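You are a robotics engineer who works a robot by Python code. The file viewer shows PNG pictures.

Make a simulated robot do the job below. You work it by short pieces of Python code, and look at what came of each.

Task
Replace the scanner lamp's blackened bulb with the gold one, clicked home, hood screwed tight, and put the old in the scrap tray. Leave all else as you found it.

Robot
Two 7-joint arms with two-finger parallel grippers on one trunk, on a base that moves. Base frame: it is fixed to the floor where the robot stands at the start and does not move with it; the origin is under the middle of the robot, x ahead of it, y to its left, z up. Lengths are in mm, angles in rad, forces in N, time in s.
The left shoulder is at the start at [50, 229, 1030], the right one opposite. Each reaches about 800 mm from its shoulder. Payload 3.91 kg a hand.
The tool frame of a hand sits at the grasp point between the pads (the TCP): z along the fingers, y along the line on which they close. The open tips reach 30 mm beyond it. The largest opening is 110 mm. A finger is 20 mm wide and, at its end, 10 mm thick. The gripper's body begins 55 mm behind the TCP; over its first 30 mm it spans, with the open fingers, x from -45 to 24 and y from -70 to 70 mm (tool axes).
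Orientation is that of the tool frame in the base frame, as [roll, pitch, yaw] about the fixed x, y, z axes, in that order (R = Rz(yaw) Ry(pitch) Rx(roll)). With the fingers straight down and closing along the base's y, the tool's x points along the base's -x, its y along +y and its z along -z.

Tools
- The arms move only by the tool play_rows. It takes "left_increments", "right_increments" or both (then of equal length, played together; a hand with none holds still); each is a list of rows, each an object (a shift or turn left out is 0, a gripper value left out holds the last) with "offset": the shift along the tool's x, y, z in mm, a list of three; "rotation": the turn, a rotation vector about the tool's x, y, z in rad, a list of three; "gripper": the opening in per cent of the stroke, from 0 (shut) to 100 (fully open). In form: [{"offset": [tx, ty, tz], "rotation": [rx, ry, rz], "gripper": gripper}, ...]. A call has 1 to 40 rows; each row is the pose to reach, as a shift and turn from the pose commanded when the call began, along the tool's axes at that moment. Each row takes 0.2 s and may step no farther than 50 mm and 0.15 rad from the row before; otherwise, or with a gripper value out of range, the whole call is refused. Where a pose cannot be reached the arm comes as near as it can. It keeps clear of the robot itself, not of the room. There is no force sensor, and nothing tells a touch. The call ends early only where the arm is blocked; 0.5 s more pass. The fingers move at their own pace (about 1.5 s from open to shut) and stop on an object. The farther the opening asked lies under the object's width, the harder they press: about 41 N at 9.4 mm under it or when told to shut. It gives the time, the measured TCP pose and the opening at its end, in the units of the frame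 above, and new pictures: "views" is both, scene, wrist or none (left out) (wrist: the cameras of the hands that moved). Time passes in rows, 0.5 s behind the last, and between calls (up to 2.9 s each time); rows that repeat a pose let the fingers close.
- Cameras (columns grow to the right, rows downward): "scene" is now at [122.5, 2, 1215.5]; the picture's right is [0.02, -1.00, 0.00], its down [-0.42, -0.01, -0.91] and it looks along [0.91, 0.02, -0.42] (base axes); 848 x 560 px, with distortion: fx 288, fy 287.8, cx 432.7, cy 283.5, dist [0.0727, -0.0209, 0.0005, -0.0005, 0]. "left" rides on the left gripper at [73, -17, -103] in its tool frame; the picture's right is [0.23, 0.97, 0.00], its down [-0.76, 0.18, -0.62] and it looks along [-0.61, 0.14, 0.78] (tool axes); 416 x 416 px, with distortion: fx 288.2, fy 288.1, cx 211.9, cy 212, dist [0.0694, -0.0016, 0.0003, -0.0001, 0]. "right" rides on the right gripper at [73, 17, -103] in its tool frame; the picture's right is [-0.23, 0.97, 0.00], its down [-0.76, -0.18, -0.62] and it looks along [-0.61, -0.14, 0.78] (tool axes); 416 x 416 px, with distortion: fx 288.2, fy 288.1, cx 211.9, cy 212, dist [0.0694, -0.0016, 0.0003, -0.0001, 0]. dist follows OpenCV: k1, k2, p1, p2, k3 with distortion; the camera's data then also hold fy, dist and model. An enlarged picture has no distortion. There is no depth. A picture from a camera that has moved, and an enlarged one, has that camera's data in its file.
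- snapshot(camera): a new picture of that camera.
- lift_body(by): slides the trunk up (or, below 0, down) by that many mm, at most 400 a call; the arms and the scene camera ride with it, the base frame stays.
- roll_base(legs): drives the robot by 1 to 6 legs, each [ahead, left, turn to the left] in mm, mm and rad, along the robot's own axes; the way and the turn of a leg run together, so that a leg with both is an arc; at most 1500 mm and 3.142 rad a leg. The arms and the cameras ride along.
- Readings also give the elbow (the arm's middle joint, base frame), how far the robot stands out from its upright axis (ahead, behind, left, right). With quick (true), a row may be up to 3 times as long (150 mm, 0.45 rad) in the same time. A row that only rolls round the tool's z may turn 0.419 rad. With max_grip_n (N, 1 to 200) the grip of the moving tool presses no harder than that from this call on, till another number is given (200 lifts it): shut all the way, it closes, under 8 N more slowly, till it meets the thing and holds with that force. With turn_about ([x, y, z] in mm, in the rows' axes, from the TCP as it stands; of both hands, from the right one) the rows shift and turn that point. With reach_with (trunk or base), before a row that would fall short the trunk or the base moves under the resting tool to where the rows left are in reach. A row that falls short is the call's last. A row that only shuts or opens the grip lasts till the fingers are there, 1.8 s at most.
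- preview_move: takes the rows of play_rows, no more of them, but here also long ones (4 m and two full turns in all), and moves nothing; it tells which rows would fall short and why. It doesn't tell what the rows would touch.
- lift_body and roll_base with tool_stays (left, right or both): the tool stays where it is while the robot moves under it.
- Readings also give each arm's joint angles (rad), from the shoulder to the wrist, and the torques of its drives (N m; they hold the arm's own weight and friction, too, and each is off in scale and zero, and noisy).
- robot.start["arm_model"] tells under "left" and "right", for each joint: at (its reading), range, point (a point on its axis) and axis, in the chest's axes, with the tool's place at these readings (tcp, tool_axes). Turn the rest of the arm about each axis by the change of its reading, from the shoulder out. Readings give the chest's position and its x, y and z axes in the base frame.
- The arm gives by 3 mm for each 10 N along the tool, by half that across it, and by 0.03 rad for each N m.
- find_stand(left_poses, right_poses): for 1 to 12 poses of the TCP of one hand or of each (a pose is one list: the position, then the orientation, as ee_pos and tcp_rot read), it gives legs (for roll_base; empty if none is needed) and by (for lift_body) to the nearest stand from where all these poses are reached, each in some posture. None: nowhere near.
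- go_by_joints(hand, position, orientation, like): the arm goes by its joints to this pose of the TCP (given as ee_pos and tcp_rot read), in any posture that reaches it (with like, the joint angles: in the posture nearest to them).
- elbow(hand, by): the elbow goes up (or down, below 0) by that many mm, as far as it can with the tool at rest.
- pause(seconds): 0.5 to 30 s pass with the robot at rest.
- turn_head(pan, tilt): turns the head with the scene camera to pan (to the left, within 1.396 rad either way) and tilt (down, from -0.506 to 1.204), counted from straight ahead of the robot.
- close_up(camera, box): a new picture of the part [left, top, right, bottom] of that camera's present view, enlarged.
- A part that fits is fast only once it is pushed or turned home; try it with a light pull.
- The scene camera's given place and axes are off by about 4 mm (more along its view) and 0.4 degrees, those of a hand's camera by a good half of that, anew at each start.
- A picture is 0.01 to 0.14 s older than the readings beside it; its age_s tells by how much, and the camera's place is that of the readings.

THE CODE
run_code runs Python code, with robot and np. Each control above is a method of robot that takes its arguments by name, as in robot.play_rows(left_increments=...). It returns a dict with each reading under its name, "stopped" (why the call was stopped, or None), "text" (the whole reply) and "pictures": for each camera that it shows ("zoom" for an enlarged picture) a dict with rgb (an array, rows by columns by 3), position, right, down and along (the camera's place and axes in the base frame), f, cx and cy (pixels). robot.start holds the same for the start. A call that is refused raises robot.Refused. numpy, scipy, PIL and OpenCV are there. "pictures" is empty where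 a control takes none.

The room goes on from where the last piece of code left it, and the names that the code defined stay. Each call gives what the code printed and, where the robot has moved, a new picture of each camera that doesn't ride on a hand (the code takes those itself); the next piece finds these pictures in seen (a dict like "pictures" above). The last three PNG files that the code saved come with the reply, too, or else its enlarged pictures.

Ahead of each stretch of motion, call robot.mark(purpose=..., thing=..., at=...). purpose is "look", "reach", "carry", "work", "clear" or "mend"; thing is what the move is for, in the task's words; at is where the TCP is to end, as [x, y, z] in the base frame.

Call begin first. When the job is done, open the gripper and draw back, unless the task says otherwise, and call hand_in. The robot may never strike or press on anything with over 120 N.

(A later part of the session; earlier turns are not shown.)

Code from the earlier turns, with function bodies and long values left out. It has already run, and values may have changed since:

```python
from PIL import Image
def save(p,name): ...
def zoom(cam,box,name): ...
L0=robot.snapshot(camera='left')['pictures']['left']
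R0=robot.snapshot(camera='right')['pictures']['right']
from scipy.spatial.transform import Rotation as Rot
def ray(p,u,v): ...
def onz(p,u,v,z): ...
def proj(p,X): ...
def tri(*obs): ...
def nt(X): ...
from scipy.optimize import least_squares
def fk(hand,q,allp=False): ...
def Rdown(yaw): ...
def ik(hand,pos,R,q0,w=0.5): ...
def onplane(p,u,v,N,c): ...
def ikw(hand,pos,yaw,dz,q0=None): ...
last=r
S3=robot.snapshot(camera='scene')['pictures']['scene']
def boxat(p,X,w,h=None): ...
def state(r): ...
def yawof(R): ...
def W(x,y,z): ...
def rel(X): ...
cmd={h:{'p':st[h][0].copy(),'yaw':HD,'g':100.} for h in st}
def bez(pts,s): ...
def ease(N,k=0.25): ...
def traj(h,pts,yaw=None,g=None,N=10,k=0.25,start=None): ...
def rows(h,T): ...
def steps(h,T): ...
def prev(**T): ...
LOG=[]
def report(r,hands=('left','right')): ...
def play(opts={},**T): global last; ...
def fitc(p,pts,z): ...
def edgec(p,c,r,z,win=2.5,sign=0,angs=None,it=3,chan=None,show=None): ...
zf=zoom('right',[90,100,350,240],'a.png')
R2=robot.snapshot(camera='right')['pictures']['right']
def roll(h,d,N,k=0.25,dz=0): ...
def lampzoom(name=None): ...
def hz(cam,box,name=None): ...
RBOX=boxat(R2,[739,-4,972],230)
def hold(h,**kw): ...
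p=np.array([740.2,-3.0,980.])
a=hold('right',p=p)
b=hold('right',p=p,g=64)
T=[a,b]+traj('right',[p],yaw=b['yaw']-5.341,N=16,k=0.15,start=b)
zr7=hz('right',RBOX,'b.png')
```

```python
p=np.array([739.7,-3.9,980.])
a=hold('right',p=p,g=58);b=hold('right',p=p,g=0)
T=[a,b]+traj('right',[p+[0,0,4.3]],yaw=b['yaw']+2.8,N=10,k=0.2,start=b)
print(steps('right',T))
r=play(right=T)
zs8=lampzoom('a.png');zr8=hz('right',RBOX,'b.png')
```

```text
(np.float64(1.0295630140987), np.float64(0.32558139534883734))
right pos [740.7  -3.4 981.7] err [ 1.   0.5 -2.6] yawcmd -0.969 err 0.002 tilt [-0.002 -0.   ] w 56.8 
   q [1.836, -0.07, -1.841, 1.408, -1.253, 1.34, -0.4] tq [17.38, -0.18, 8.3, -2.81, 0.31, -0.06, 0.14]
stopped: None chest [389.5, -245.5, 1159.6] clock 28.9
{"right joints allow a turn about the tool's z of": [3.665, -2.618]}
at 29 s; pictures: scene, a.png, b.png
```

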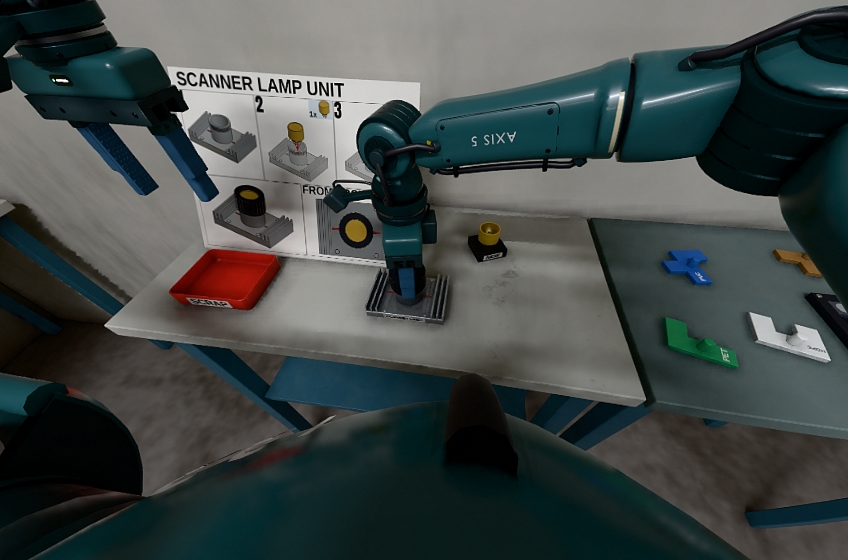

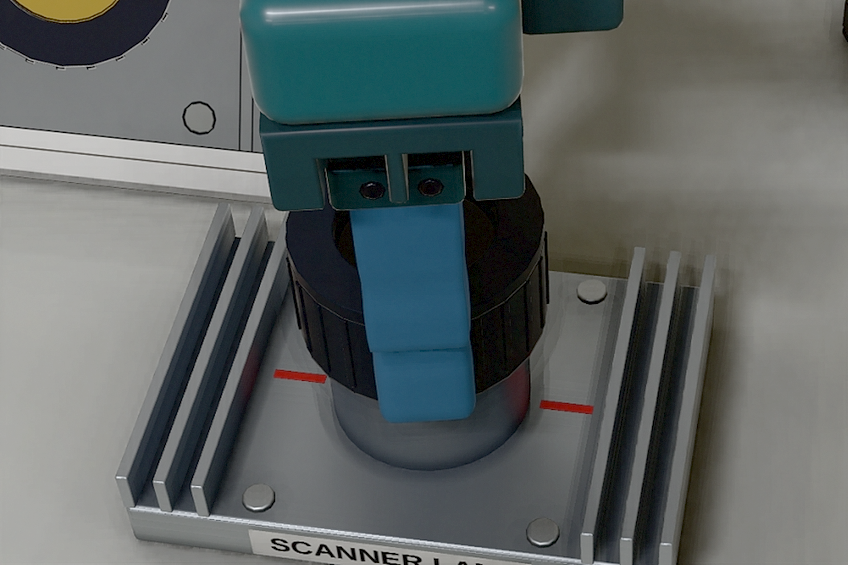

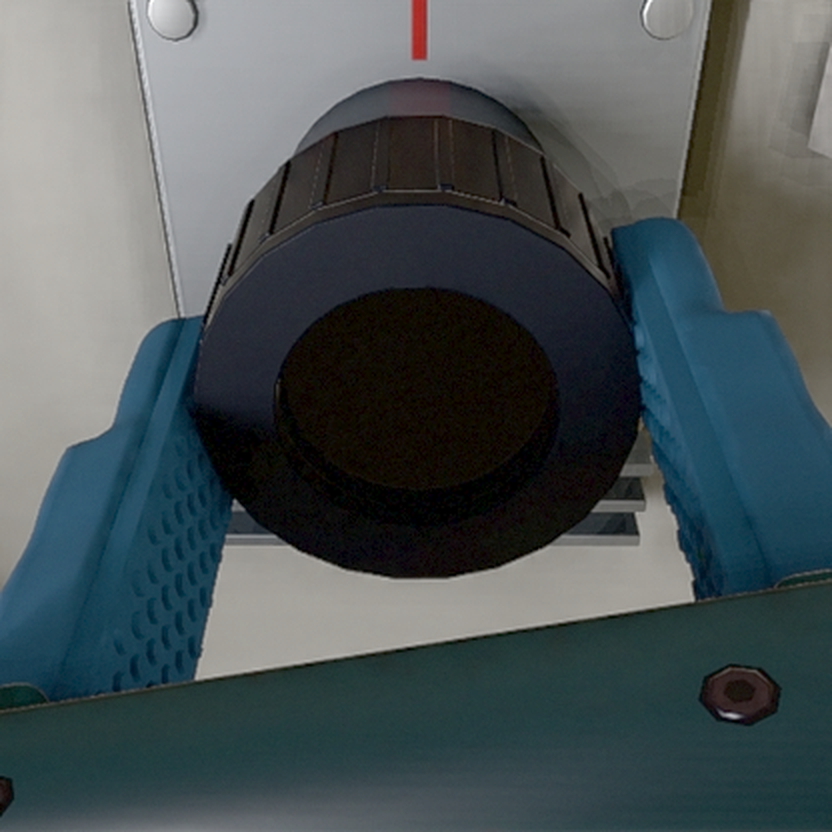

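```python
r=play(right=roll('right',2.5,9,k=0.2,dz=1.3))
zs9=lampzoom('a.png');zr9=hz('right',RBOX,'b.png')
```

```text
right pos [740.6  -2.8 981.6] err [ 0.9  1.1 -4. ] yawcmd 1.531 err -0.000 tilt [0.003 0.001] w 56.8 
   q [1.712, -0.047, -1.695, 1.41, -1.414, 1.468, -2.861] tq [17.45, -0.91, 8.41, -0.21, 0.57, 0.43, 0.17]
stopped: None chest [389.5, -245.3, 1160.0] clock 31.0
{"right joints allow a turn about the tool's z of": [6.283, 0.0]}
at 31 s; pictures: scene, a.png, b.png
```

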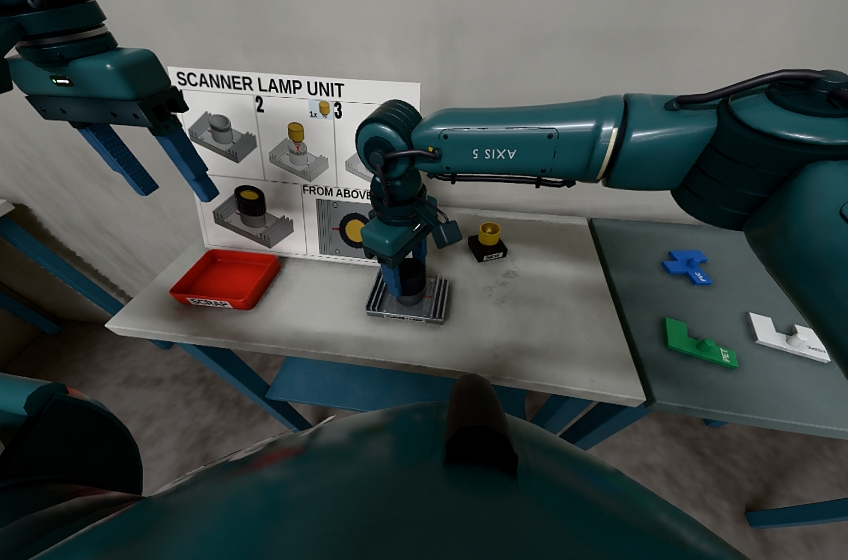

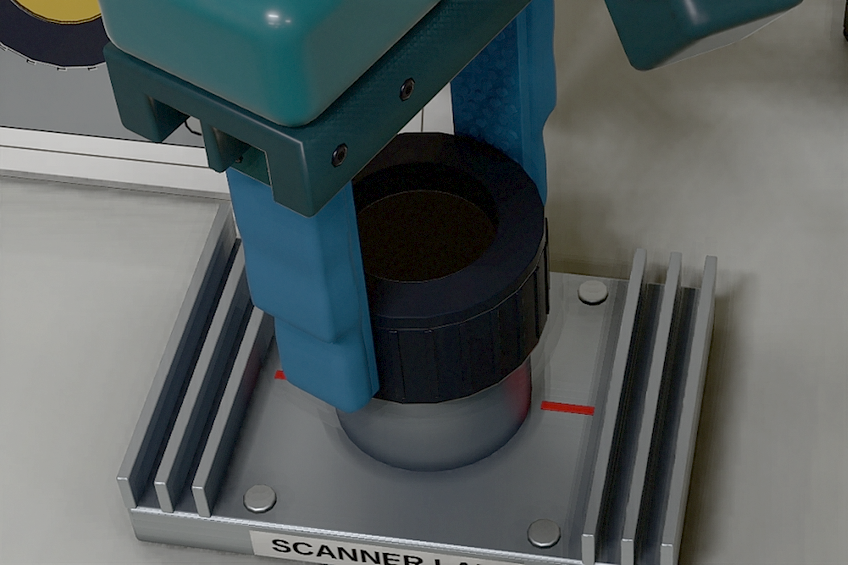

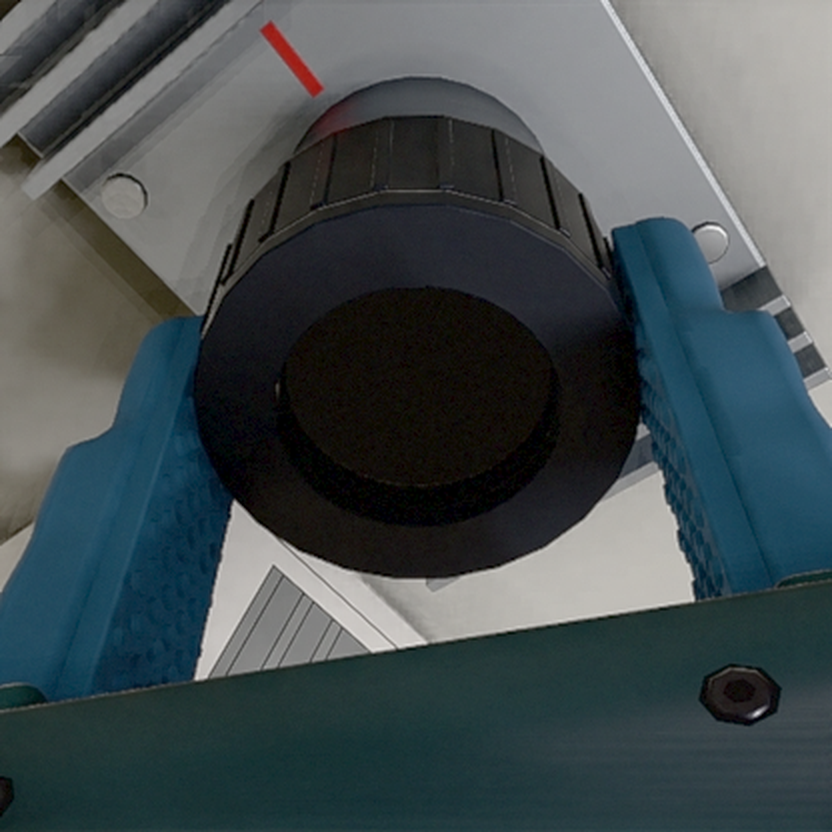

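```python
p=np.array([740.0,-3.6,981.6])
a=hold('right',p=p);b=hold('right',p=p,g=63)
T=[a,b]+traj('right',[p],yaw=b['yaw']-5.655,N=16,k=0.15,start=b)
c=dict(T[-1],g=0);T+= [c]
T+=traj('right',[p+[0,0,4.0]],yaw=c['yaw']+2.6,N=9,k=0.2,start=c)
print(steps('right',T))
r=play(right=T)
zs10=lampzoom('a.png');zr10=hz('right',RBOX,'b.png')
```

```text
(np.float64(4.022437072223637), np.float64(0.3963785046728976))
right pos [739.5  -3.6 982. ] err [-0.5  0.  -3.6] yawcmd -1.524 err -0.002 tilt [ 0.002 -0.004] w 56.5 
   q [1.869, -0.08, -1.88, 1.408, -1.211, 1.307, 0.152] tq [16.82, -0.6, 7.01, -2.62, 0.41, 0.59, 0.18]
stopped: None chest [388.6, -245.2, 1160.8] clock 37.7
{"right joints allow a turn about the tool's z of": [3.142, -3.142]}
at 38 s; pictures: scene, a.png, b.png
```

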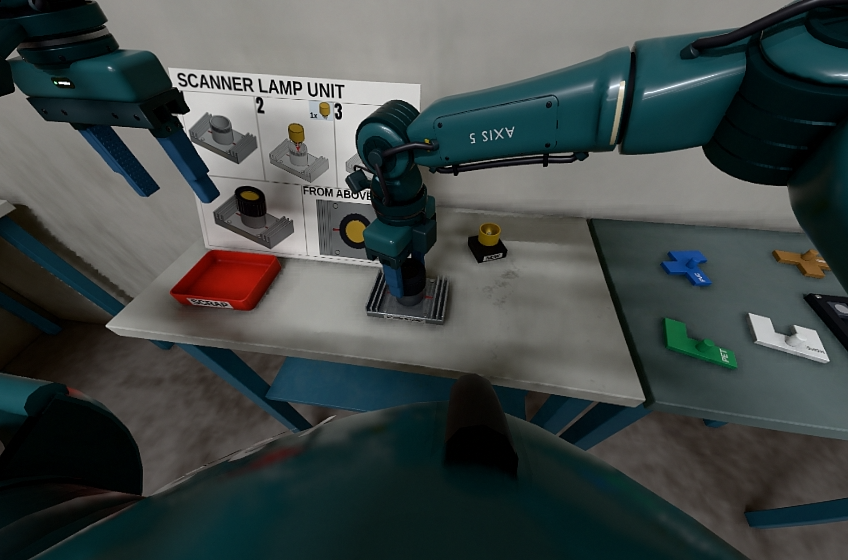

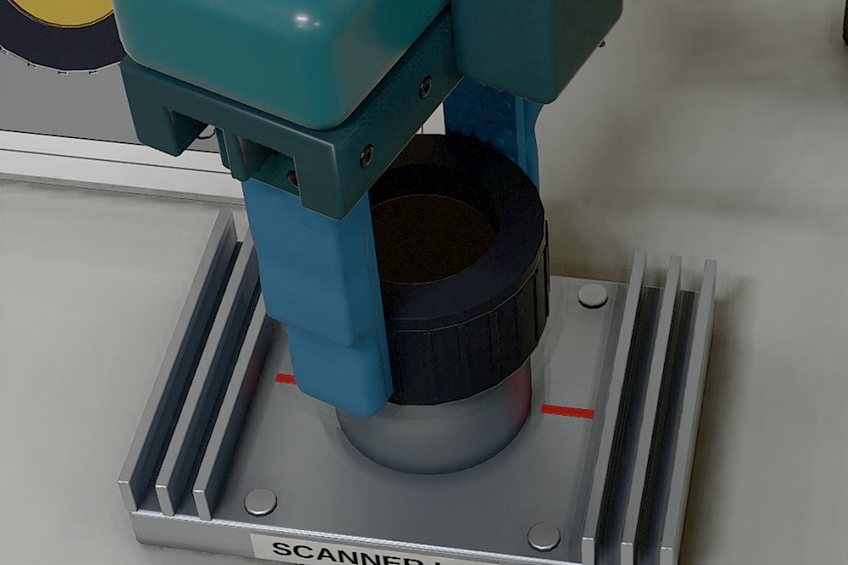

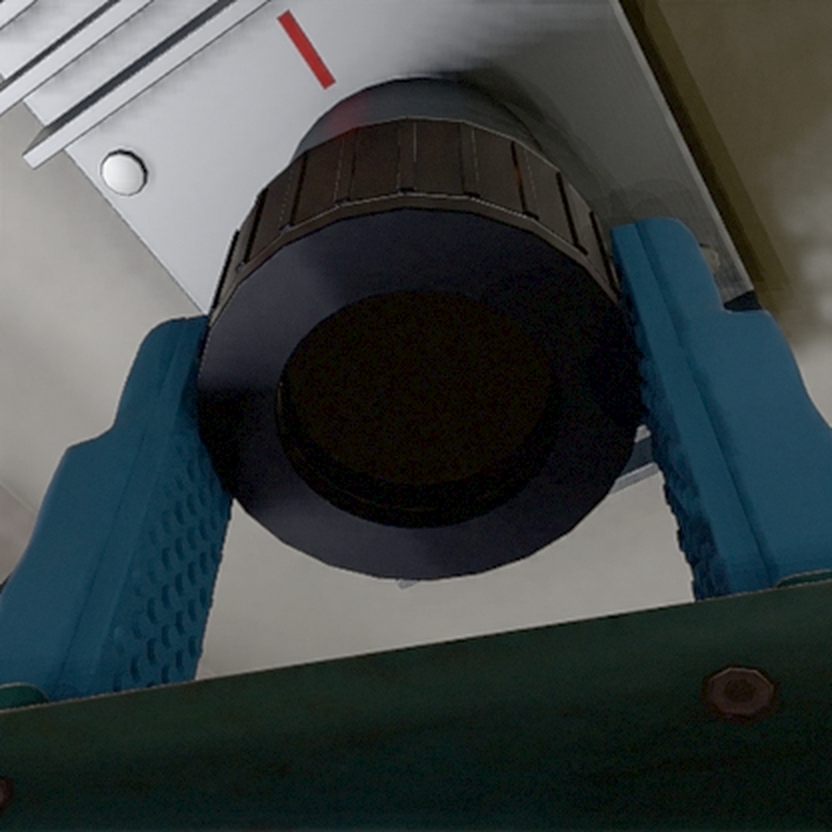

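```python
r=play(right=roll('right',3.055,10,k=0.2,dz=1.0))
zs11=lampzoom('a.png');zr11=hz('right',RBOX,'b.png')
```

```text
right pos [740.7  -3.8 983.3] err [ 0.7 -0.2 -3.3] yawcmd 1.531 err -0.002 tilt [0.004 0.001] w 56.5 
   q [1.705, -0.042, -1.677, 1.414, -1.422, 1.48, -2.855] tq [16.55, -0.94, 7.77, -1.15, 0.36, 0.51, 0.16]
stopped: None chest [388.8, -244.9, 1158.3] clock 40.1
{"right joints allow a turn about the tool's z of": [6.283, 0.0]}
at 40 s; pictures: scene, a.png, b.png
```

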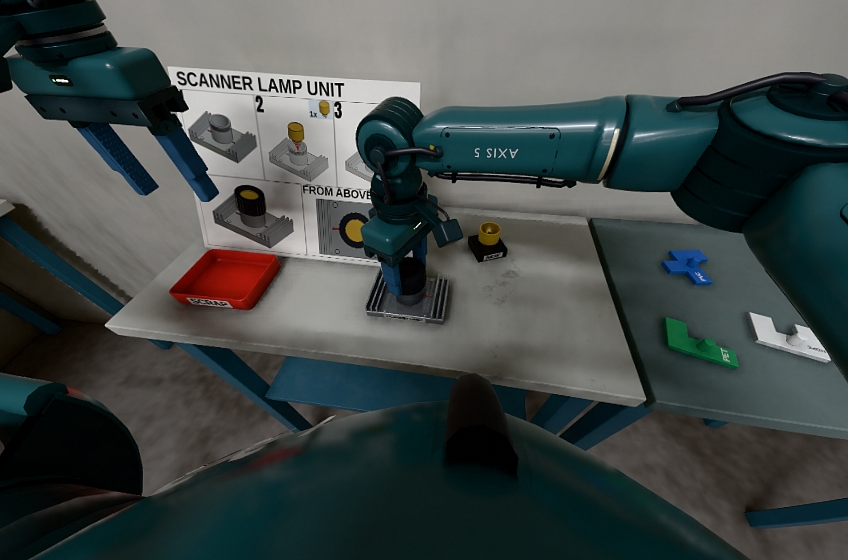

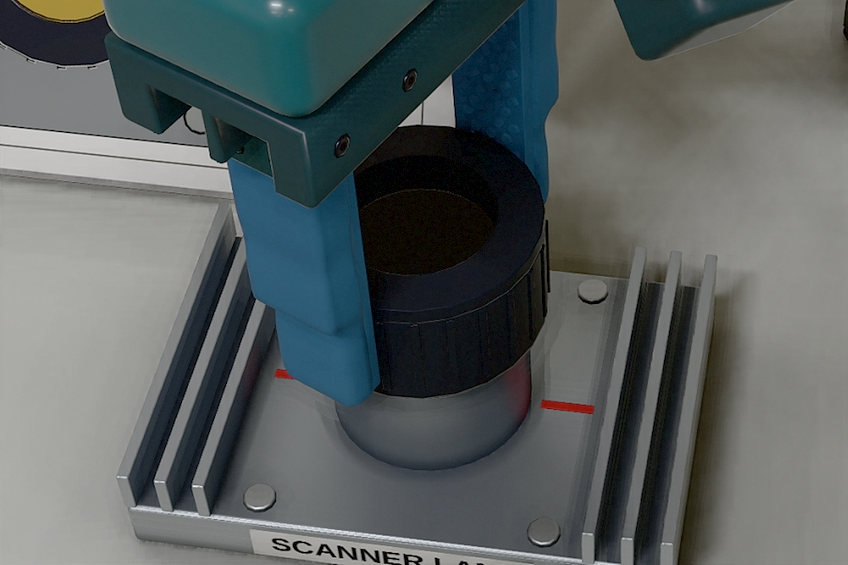

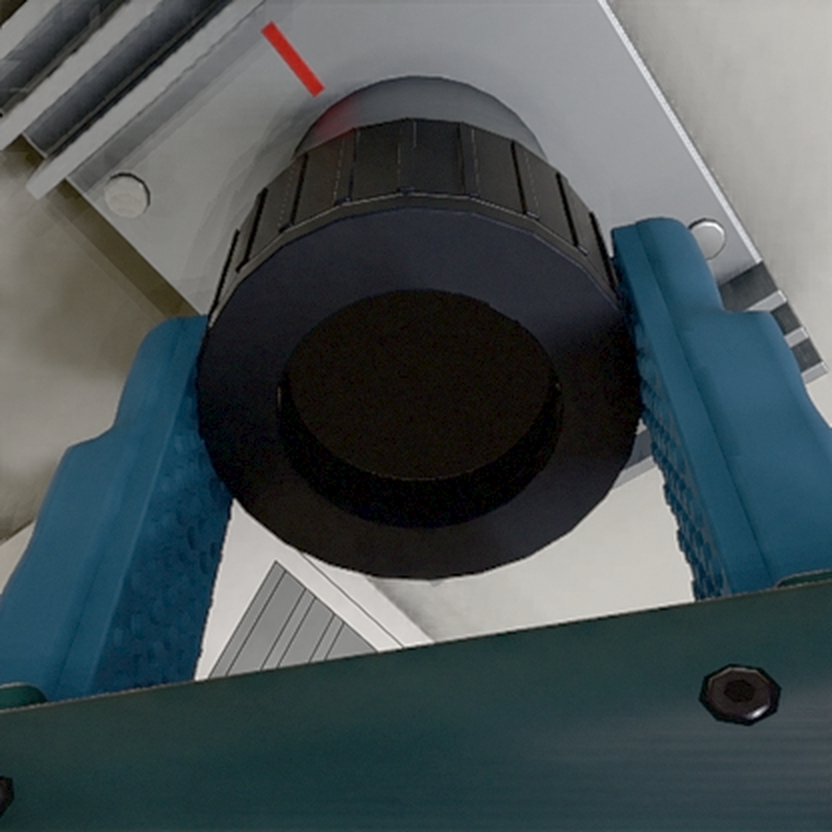

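```python
p=np.array([740.0,-3.6,983.0])
a=hold('right',p=p);b=hold('right',p=p,g=63)
T=[a,b]+traj('right',[p],yaw=b['yaw']-5.655,N=16,k=0.15,start=b)
c=dict(T[-1],g=0);T+= [c]
T+=traj('right',[p+[0,0,4.2]],yaw=c['yaw']+3.2,N=10,k=0.2,start=c)
print(steps('right',T))
r=play(right=T)
zs12=lampzoom('a.png');zr12=hz('right',RBOX,'b.png')
```

```text
(np.float64(3.6000000000000227), np.float64(0.3963785046728976))
right pos [739.4  -5.2 986.2] err [-0.6 -1.6 -1. ] yawcmd -0.924 err 0.000 tilt [0. 0.] w 56.3 
   q [1.824, -0.061, -1.806, 1.412, -1.276, 1.37, -0.433] tq [14.57, -0.35, 6.28, -2.72, 0.17, 0.04, 0.21]
stopped: None chest [388.4, -245.3, 1158.3] clock 47.0
{"right joints allow a turn about the tool's z of": [3.665, -2.618]}
at 47 s; pictures: scene, a.png, b.png
```

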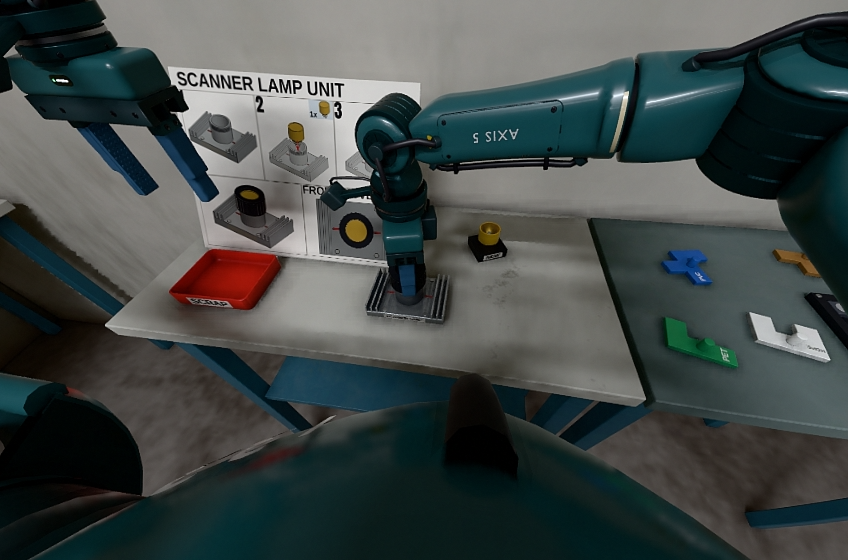

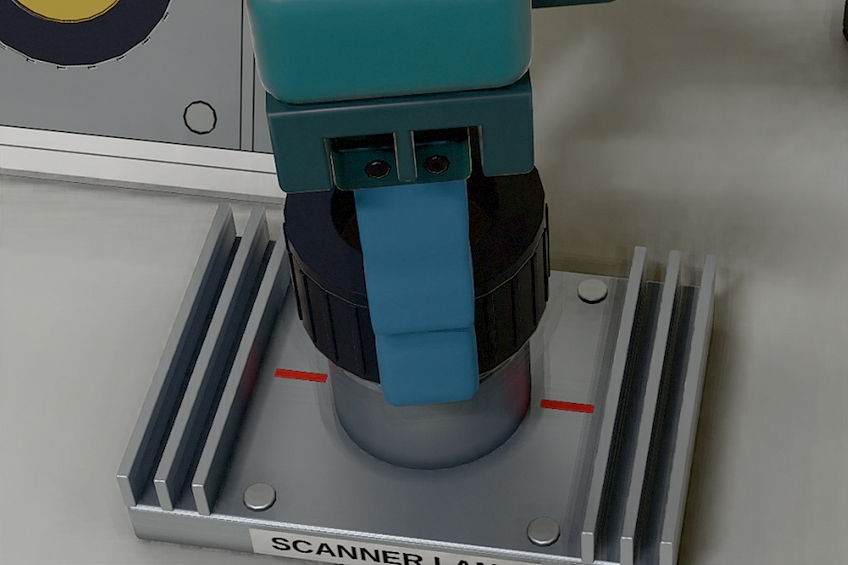

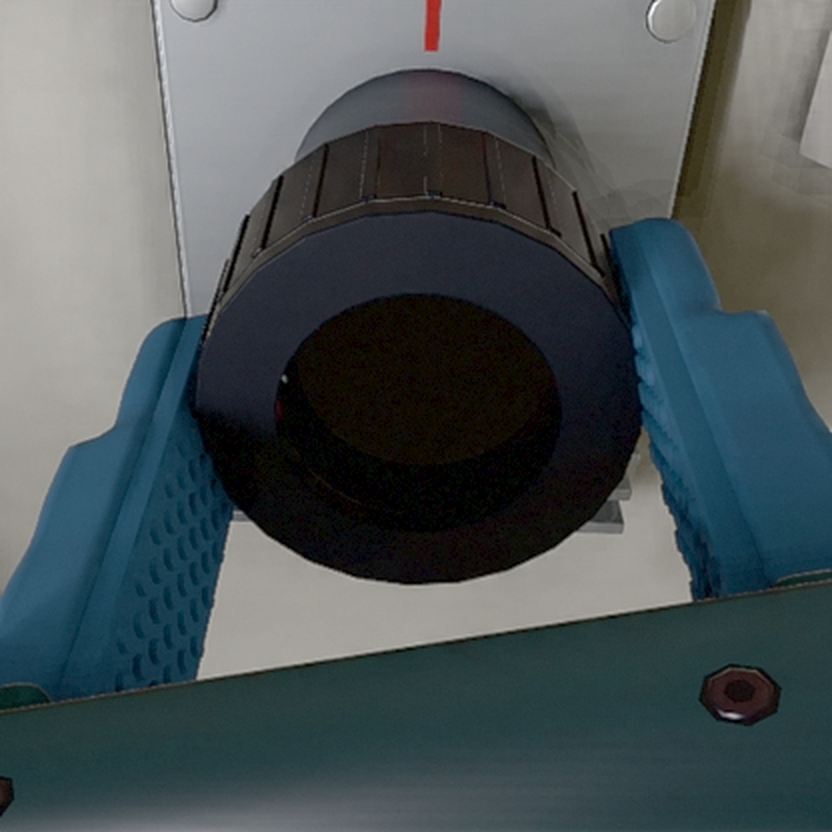

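```python
HOODFREE={k:(x.copy() if hasattr(x,'copy') else x) for k,x in cmd['right'].items()}
robot.mark(purpose='carry',thing='hood',at=[float(x) for x in W(385,-260,1060)])
up=[hold('right',p=np.array([740.3,-3.2,z])) for z in(992,1002,1016)]
TR=up+traj('right',[[740.3,-3.2,1060],W(405,0,1062),W(385,-260,1060)],N=11,k=0.25,start=up[-1])
TL=[hold('left')]*5+traj('left',[W(405,200,1120),[739.3,-3.5,1100],[739.3,-3.5,1030]],g=54,N=11)
TR+=[TR[-1]]*(len(TL)-len(TR))
for a,b in zip(TR,TL): print(rel(a['p']),rel(b['p']),np.linalg.norm(a['p']-b['p']).round())
prev(right=TR,left=TL)
```

```text
[416.384  97.953 992.   ] [ 370.  350. 1140.] 296.0
[ 416.384   97.953 1002.   ] [ 370.  350. 1140.] 291.0
[ 416.384   97.953 1016.   ] [ 370.  350. 1140.] 285.0
[ 415.972   94.291 1029.078] [ 370.  350. 1140.] 282.0
[ 413.497   70.873 1044.901] [ 370.  350. 1140.] 298.0
[ 409.523   30.542 1053.626] [ 372.447  339.416 1138.577] 322.0
[ 405.688  -10.625 1057.418] [ 377.436  317.217 1135.498] 338.0
[ 401.999  -51.942 1059.268] [ 384.27   285.271 1130.728] 345.0
[ 398.433  -93.305 1060.142] [ 390.692  253.34  1125.33 ] 353.0
[ 394.97  -134.686 1060.469] [ 396.679  221.51  1118.937] 361.0
[ 391.599 -176.075 1060.475] [ 402.189  189.956 1110.963] 370.0
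[ 388.307 -217.469 1060.294] [ 407.143  159.093 1100.382] 379.0
[ 386.061 -246.259 1060.103] [ 411.352  130.12  1085.248] 378.0
[ 385. -260. 1060.] [ 414.331  106.989 1062.221] 368.0
[ 385. -260. 1060.] [ 415.25    98.92  1040.907] 361.0
[ 385. -260. 1060.] [ 415.343   98.037 1030.   ] 361.0
{'right': (np.float64(41.526382155362946), np.float64(0.0)), 'left': (np.float64(33.01503870372507), np.float64(0.0))}
every row is in reach
at 47 s; pictures: scene
```

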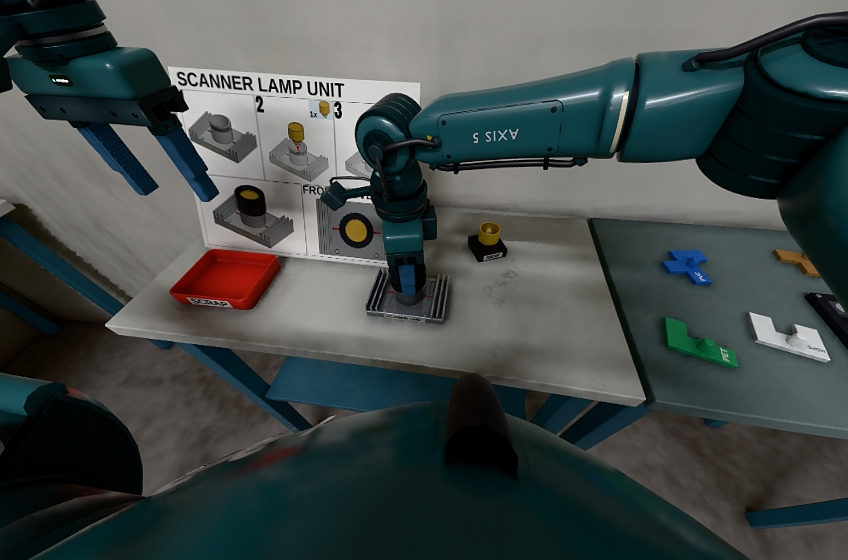

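```python
r=play(right=TR[:14])
zs13=lampzoom('a.png');zr13=hz('right',RBOX,'b.png')
```

```text
right pos [ 840.6 -348.2 1061.5] err [-0.572 -0.123  1.5  ] yawcmd -0.924 err -0.004 tilt [ 0.    -0.001] w 56.3 
   q [2.044, 1.084, -1.806, 2.063, -1.292, 1.632, -0.881] tq [10.08, -3.66, 5.32, -2.64, -0.05, -0.18, 0.28]
stopped: None chest [388.5, -245.5, 1158.6] clock 50.2
{"right joints allow a turn about the tool's z of": [3.84, -2.094]}
at 50 s; pictures: scene, a.png, b.png
```

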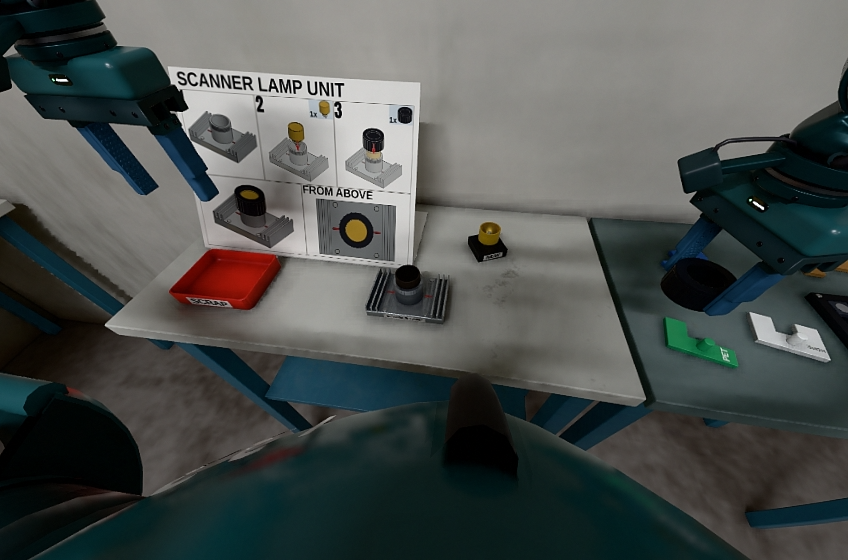

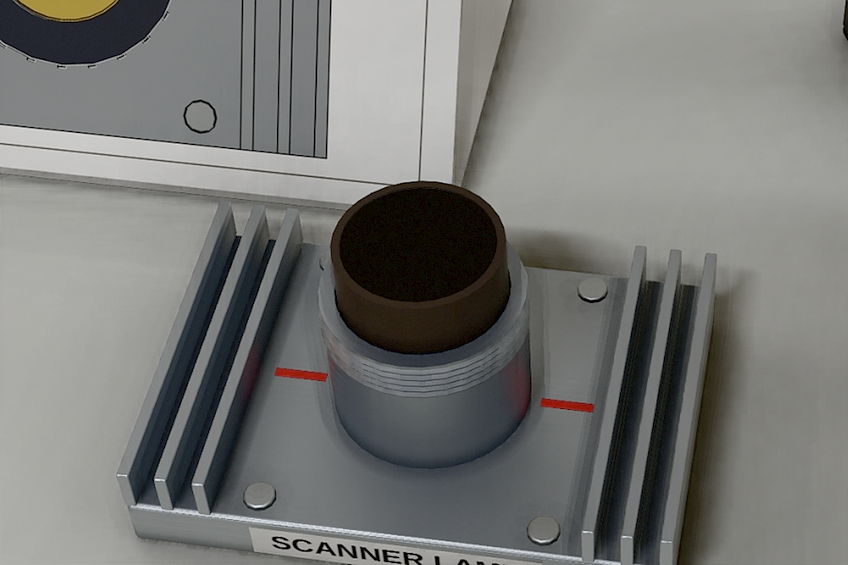

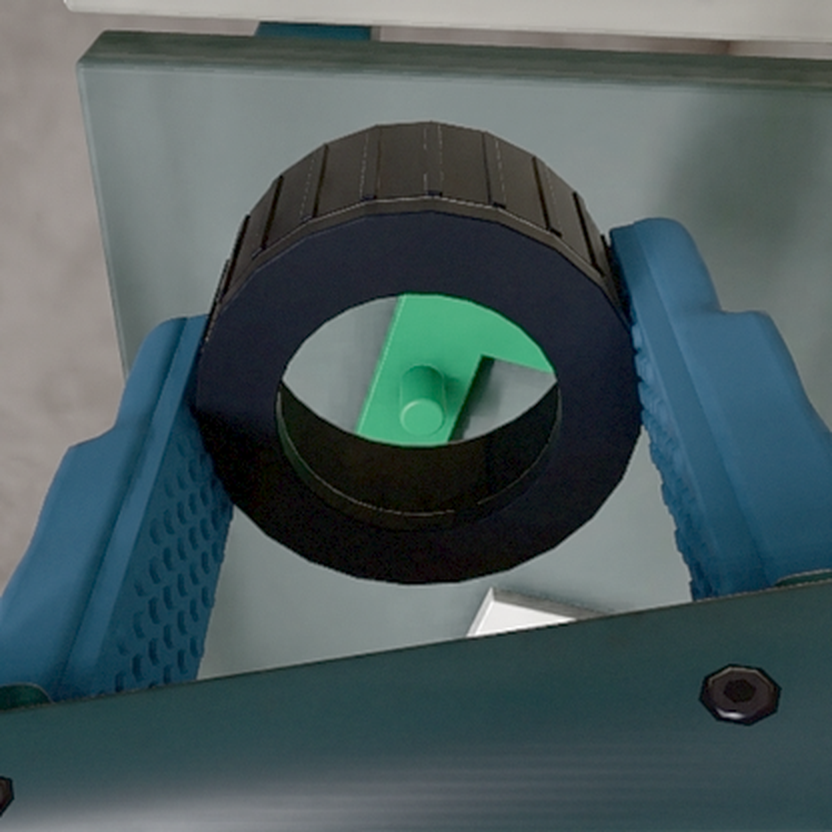

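```python
robot.mark(purpose='reach',thing='blackened bulb',at=[739.3,-3.5,982])
TL=traj('left',[W(405,200,1120),[739.3,-3.5,1100],[739.3,-3.5,1030]],g=54,N=10)
r=play(left=TL)
L1=robot.snapshot(camera='left')['pictures']['left']
zl1=hz('left',boxat(L1,[739.3,-3.5,950],170),'b.png')
zlf=hz('left',[70,20,350,300],'c.png')
zs14=lampzoom('a.png')
```

```text
left pos [ 741.3   -5.  1030.1] err [ 2.  -1.5  0.1] yawcmd 0.372 err -0.002 tilt [-0.005  0.003] w 60.1 
   q [2.061, 0.513, -1.965, 1.868, -1.194, 1.332, -1.92] tq [12.96, 0.03, 5.66, -1.99, -0.04, -0.07, -0.01]
stopped: None chest [388.4, -245.6, 1160.3] clock 52.7
{"left joints allow a turn about the tool's z of": [1.047, -5.236]}
at 53 s; pictures: scene, b.png, c.png, a.png
```

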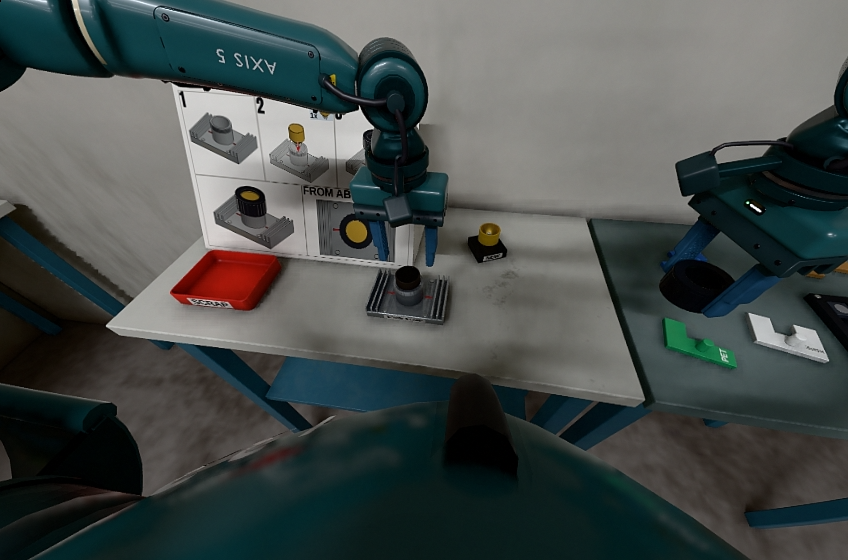

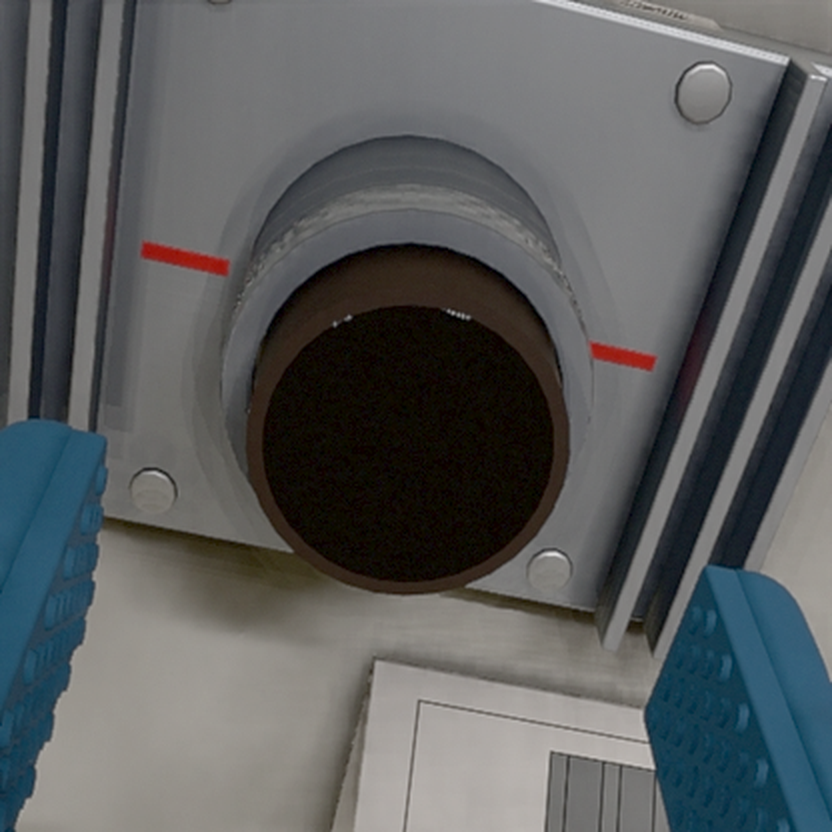

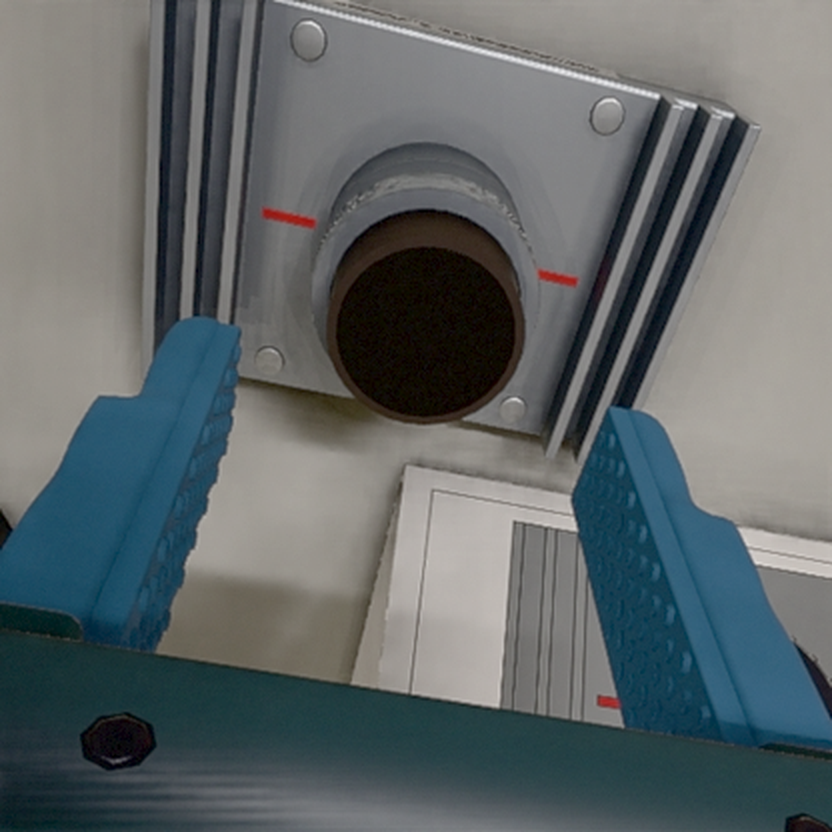

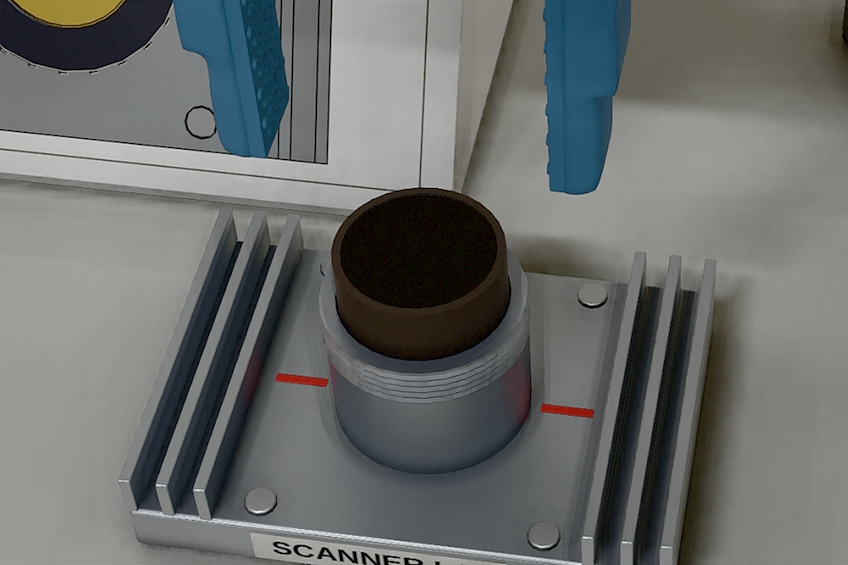

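```python
def h2(uv): return ((uv[0]+.5)/2-.5,(uv[1]+.5)/2-.5)
riv=[h2(x) for x in[(309,40),(607,116),(269,360),(512,408)]]
for z in(912,916,920):
    X=np.array([onz(zlf,*uv,z) for uv in riv]);d=X[1]-X[0];d2=X[3]-X[2]
    print(z,X.mean(0),np.linalg.norm(d),np.linalg.norm(d2),np.linalg.norm(X[2]-X[0]),np.arctan2(d[1],d[0])-np.pi/2,np.arctan2(d2[1],d2[0])-np.pi/2)
a=onz(zl1,*h2((143,250)),914);b=onz(zl1,*h2((655,363)),914);print('red',(a+b)/2,np.arctan2(*(b-a)[[1,0]])-np.pi/2)
for z in(960,963,966,969):
    c0=onz(zl1,*h2((408,444)),z)[:2]
    print(z,edgec(zl1,c0,17.7,z,sign=1,win=1.2),edgec(zs14,onz(zs14,419,250,z)[:2],17.7,z,sign=1,win=1.2))
# barrel top from scene: near edge of bulb top vs. bulb foot line
ax=onz(zs14,419,250,965); print(ax)
v=np.array([ax[0],ax[1],0])-np.array([*zs14['position'][:2],0]);v/=np.linalg.norm(v)
print('bulb near rim',onplane(zs14,419,315,v,ax@v-19.6),'barrel inner near',onplane(zs14,421,359,v,ax@v-20.2),'barrel outer near',onplane(zs14,421,373,v,ax@v-23.5),'barrel foot',onplane(zs14,428,473,v,ax@v-23.5))
p,R=state(last)['left'];w=last['left_gripper_width']
for sy in(-1,1):
  for sx in(1,-1): print(sx,sy,proj(zlf,p+R@[sx*10,sy*w/2,30])[0]*2+.5)
```

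```text
912 [738.903  -5.732 912.   ] 69.11690366751336 68.95687412734748 77.31299501742156 0.3786455039625414 0.38356553012325945
916 [737.82   -6.504 916.   ] 67.86986886972332 67.7127266464752 75.91808306401751 0.3786455039625416 0.3835655301232599
920 [736.737  -7.275 920.   ] 66.62283407193328 66.46857916560292 74.52317111061345 0.37864550396254204 0.3835655301232608
red [738.342  -5.93  914.   ] 0.38328171767033403
960 (array([740.96,  -4.14]), np.float64(18.82562974235312), np.float64(0.05147294727181922), 63) (array([748.222,   3.92 ]), np.float64(18.485962971103724), np.float64(0.07232175212932075), 60)
963 (array([739.907,  -4.925]), np.float64(18.5062327306343), np.float64(0.041047753293225304), 63) (array([745.957,   2.206]), np.float64(18.327305286728375), np.float64(0.07201388651047494), 60)
966 (array([738.838,  -5.691]), np.float64(18.179610514770445), np.float64(0.042423832193286264), 63) (array([743.691,   0.495]), np.float64(18.169205294515233), np.float64(0.07033862941738132), 60)
969 (array([737.765,  -6.452]), np.float64(17.854343695178756), np.float64(0.04390693595234777), 64) (array([741.427,  -1.218]), np.float64(18.010989046036848), np.float64(0.06996617481470746), 60)
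[744.304   0.805 965.   ]
bulb near rim [727.828  -9.902 964.489] barrel inner near [727.024  -9.834 949.873] barrel outer near [724.21  -11.584 948.805] barrel foot [723.752 -10.978 910.744]
1 -1 [257.21  341.314]
-1 -1 [244.351 445.387]
1 1 [606.436 416.499]
-1 1 [568.076 509.479]
at 53 s; pictures: none, as the robot has not moved
```

```python
ta=hz('left',[115,115,175,185],'a.png');tb=hz('left',[245,145,305,205],'b.png')
print(ta['rgb'].shape,tb['rgb'].shape)
I=(255*(L0['rgb']/255.)**0.6).astype('uint8');J=(255*(R0['rgb']/255.)**0.6).astype('uint8')
def crop(I,x,y,s=60,k=7): return np.array(Image.fromarray(I[y:y+s,x:x+s]).resize((s*k,s*k),Image.BICUBIC))
Image.fromarray(np.vstack([np.hstack([crop(I,60,105),crop(I,290,155)]),np.hstack([crop(J,80,155),crop(J,300,110)])])).save('c.png')
```

```text
(416, 416, 3) (416, 416, 3)
at 53 s; pictures: a.png, b.png, c.png
```

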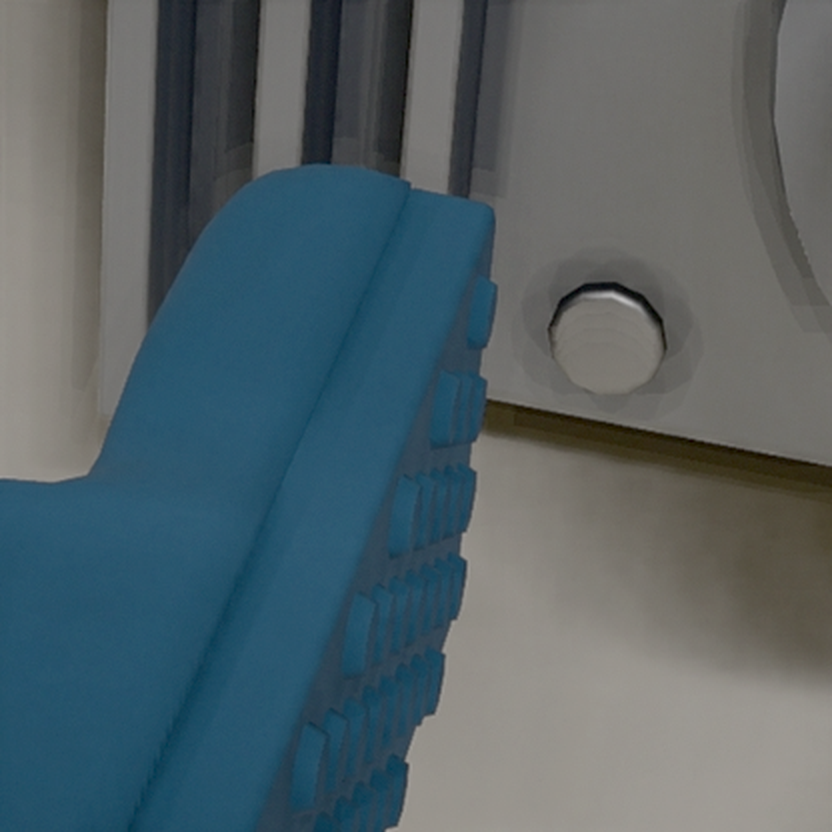

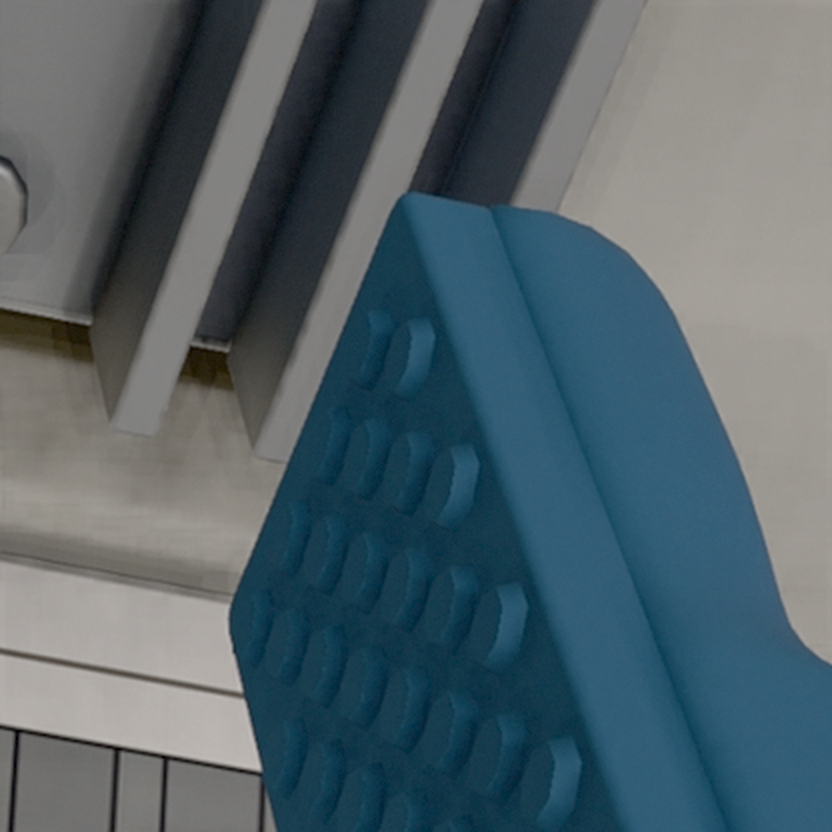

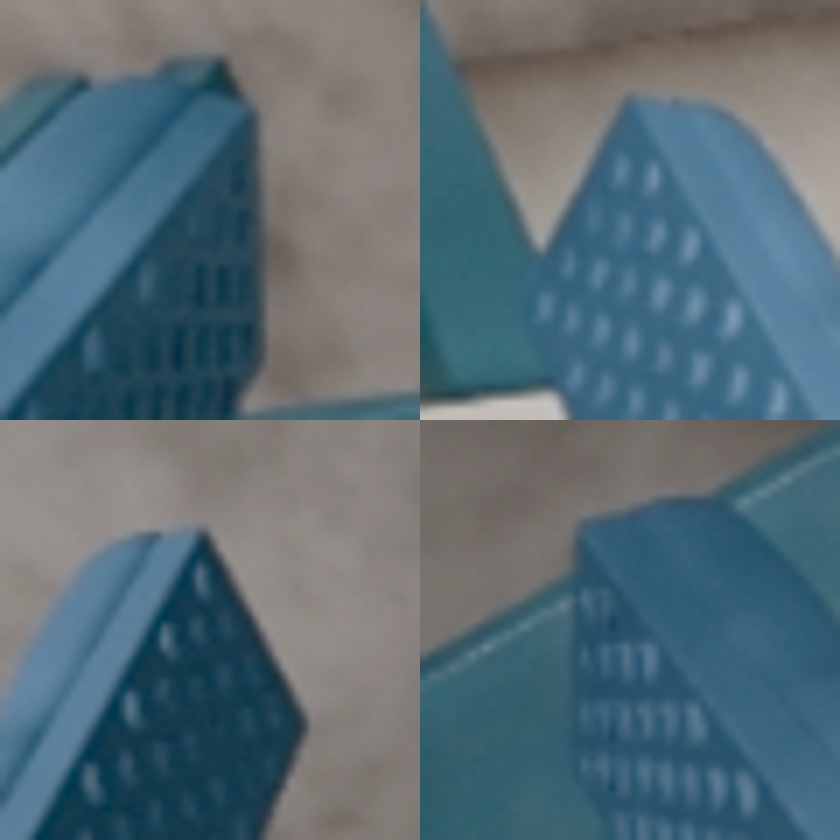

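```python
def totool(p,p0,R0_):
    q=dict(p);q['position']=R0_.T@(np.array(p['position'])-p0)
    for k in('right','down','along'): q[k]=R0_.T@np.array(p[k])
    return q
st0=state(robot.start);stL1=state(last)['left'];stR1=state(LOG[0])['right']
print(totool(L0,*st0['left'])['position'],totool(ta,*stL1)['position'],totool(zf,*stR1)['position'])
def corr(p,c):
    q=dict(p);B=np.array([p['right'],p['down'],p['along']]).T
    q['position']=np.array(p['position'])+B@c[:3];B2=B@Rot.from_rotvec(c[3:6]).as_matrix()
    q['right'],q['down'],q['along']=B2.T;return q
def c7(x0,y0,u,v): return (x0+u/7-.5,y0+v/7-.5)
FO=[('left',totool(ta,*stL1),59.8,1,-1,h2((496,202))),('left',totool(tb,*stL1),59.8,1,1,h2((406,190))),('left',totool(tb,*stL1),59.8,-1,1,h2((226,622)))]
l0=totool(L0,*st0['left']);r0=totool(R0,*st0['right']);zft=totool(zf,*stR1)
FO+=[('left',l0,110,1,-1,c7(60,105,256,100)),('left',l0,110,-1,-1,c7(60,105,264,365)),('left',l0,110,1,1,c7(290,155,210,94)),('left',l0,110,-1,1,c7(290,155,99,305))]
FO+=[('right',r0,110,1,-1,c7(80,155,205,106)),('right',r0,110,-1,-1,c7(80,155,310,302)),('right',r0,110,1,1,c7(300,110,156,102)),('right',r0,110,-1,1,c7(300,110,155,350))]
FO+=[('right',zft,83.5,sx,sy,((u-1)/3,(v-1)/3)) for sx,sy,u,v in[(1,-1,200,602),(-1,-1,264,742),(1,1,982,437),(-1,1,992,600)]]
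def resF(x):
    out=[]
    for h,p,w,sx,sy,uv in FO:
        c=x[:6] if h=='left' else x[6:12]
        out+=list((proj(corr(p,c),[sx*x[12],sy*(w/2+x[13]),x[14]])[0]-uv)*288/p['f']/0.4)
    pri=np.array([1.5,1.5,4,.004,.004,.004])
    return np.r_[out,x[:6]/pri,x[6:12]/pri,(x[12]-10)/.5,(x[13]-.3)/.5,(x[14]-30)/.5]
s=least_squares(resF,np.r_[np.zeros(12),10,.3,30]);print(s.x[:6],s.x[6:12],s.x[12:],'\n',s.fun*0.4)
CAL={'left':s.x[:6],'right':s.x[6:12]}
zlfc=corr(zlf,CAL['left']);zl1c=corr(zl1,CAL['left'])
for z in(905,909,912,916):
    X=np.array([onz(zlfc,*uv,z) for uv in riv]);d=X[1]-X[0];d2=X[3]-X[2]
    print(z,X.mean(0),np.linalg.norm(d),np.linalg.norm(d2),np.linalg.norm(X[2]-X[0]),np.arctan2(d[1],d[0])-np.pi/2,np.arctan2(d2[1],d2[0])-np.pi/2)
for z in(957,960,963,966):
    print(z,edgec(zl1c,onz(zl1c,*h2((408,444)),z)[:2],18,z,sign=1,win=1.2))
```

```text
[  73.95   -18.073 -103.497] [  74.314  -17.547 -103.385] [  73.782   16.508 -102.825]
[ 0.425  1.34   2.367 -0.001  0.007 -0.002] [-0.201  0.83  -6.379 -0.002 -0.    -0.003] [ 9.833  1.353 30.201] 
 [-0.912 -0.126 -0.594  0.416 -0.497  0.189  0.57   0.158  0.256 -0.13   0.803 -0.099  0.343 -0.396 -0.509 -1.127 -0.337 -0.417  0.259 -1.174 -0.189
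 -1.075  0.608  0.89   0.541  0.78  -0.144  1.174 -0.241  1.13   0.113  0.357  0.237 -0.139  0.668 -0.152 -0.054  0.221 -0.638 -0.212 -0.001 -0.259
 -0.133  0.842  0.161]
905 [741.862  -1.44  905.   ] 71.03870173404364 70.88438156881595 79.39558216638913 0.3833091962232362 0.3866661975162531
909 [740.788  -2.235 909.   ] 69.79066615609831 69.6390571476331 78.0007296584379 0.38330919622323467 0.38666619751625353
912 [739.983  -2.832 912.   ] 68.85463947263936 68.70506383174593 76.95459027747445 0.38330919622323467 0.38666619751625353
916 [738.909  -3.628 916.   ] 67.60660389469408 67.45973941056299 75.55973776952322 0.38330919622323467 0.3866661975162524
957 (array([743.093,  -0.732]), np.float64(19.06392673017914), np.float64(0.040253532824397836), 65)
960 (array([742.031,  -1.526]), np.float64(18.740071165000266), np.float64(0.03917447291478395), 67)
963 (array([740.968,  -2.308]), np.float64(18.415418677696188), np.float64(0.03834144586717617), 67)
966 (array([739.901,  -3.093]), np.float64(18.088377072075208), np.float64(0.03773384656255592), 68)
at 53 s; pictures: none, as the robot has not moved
```

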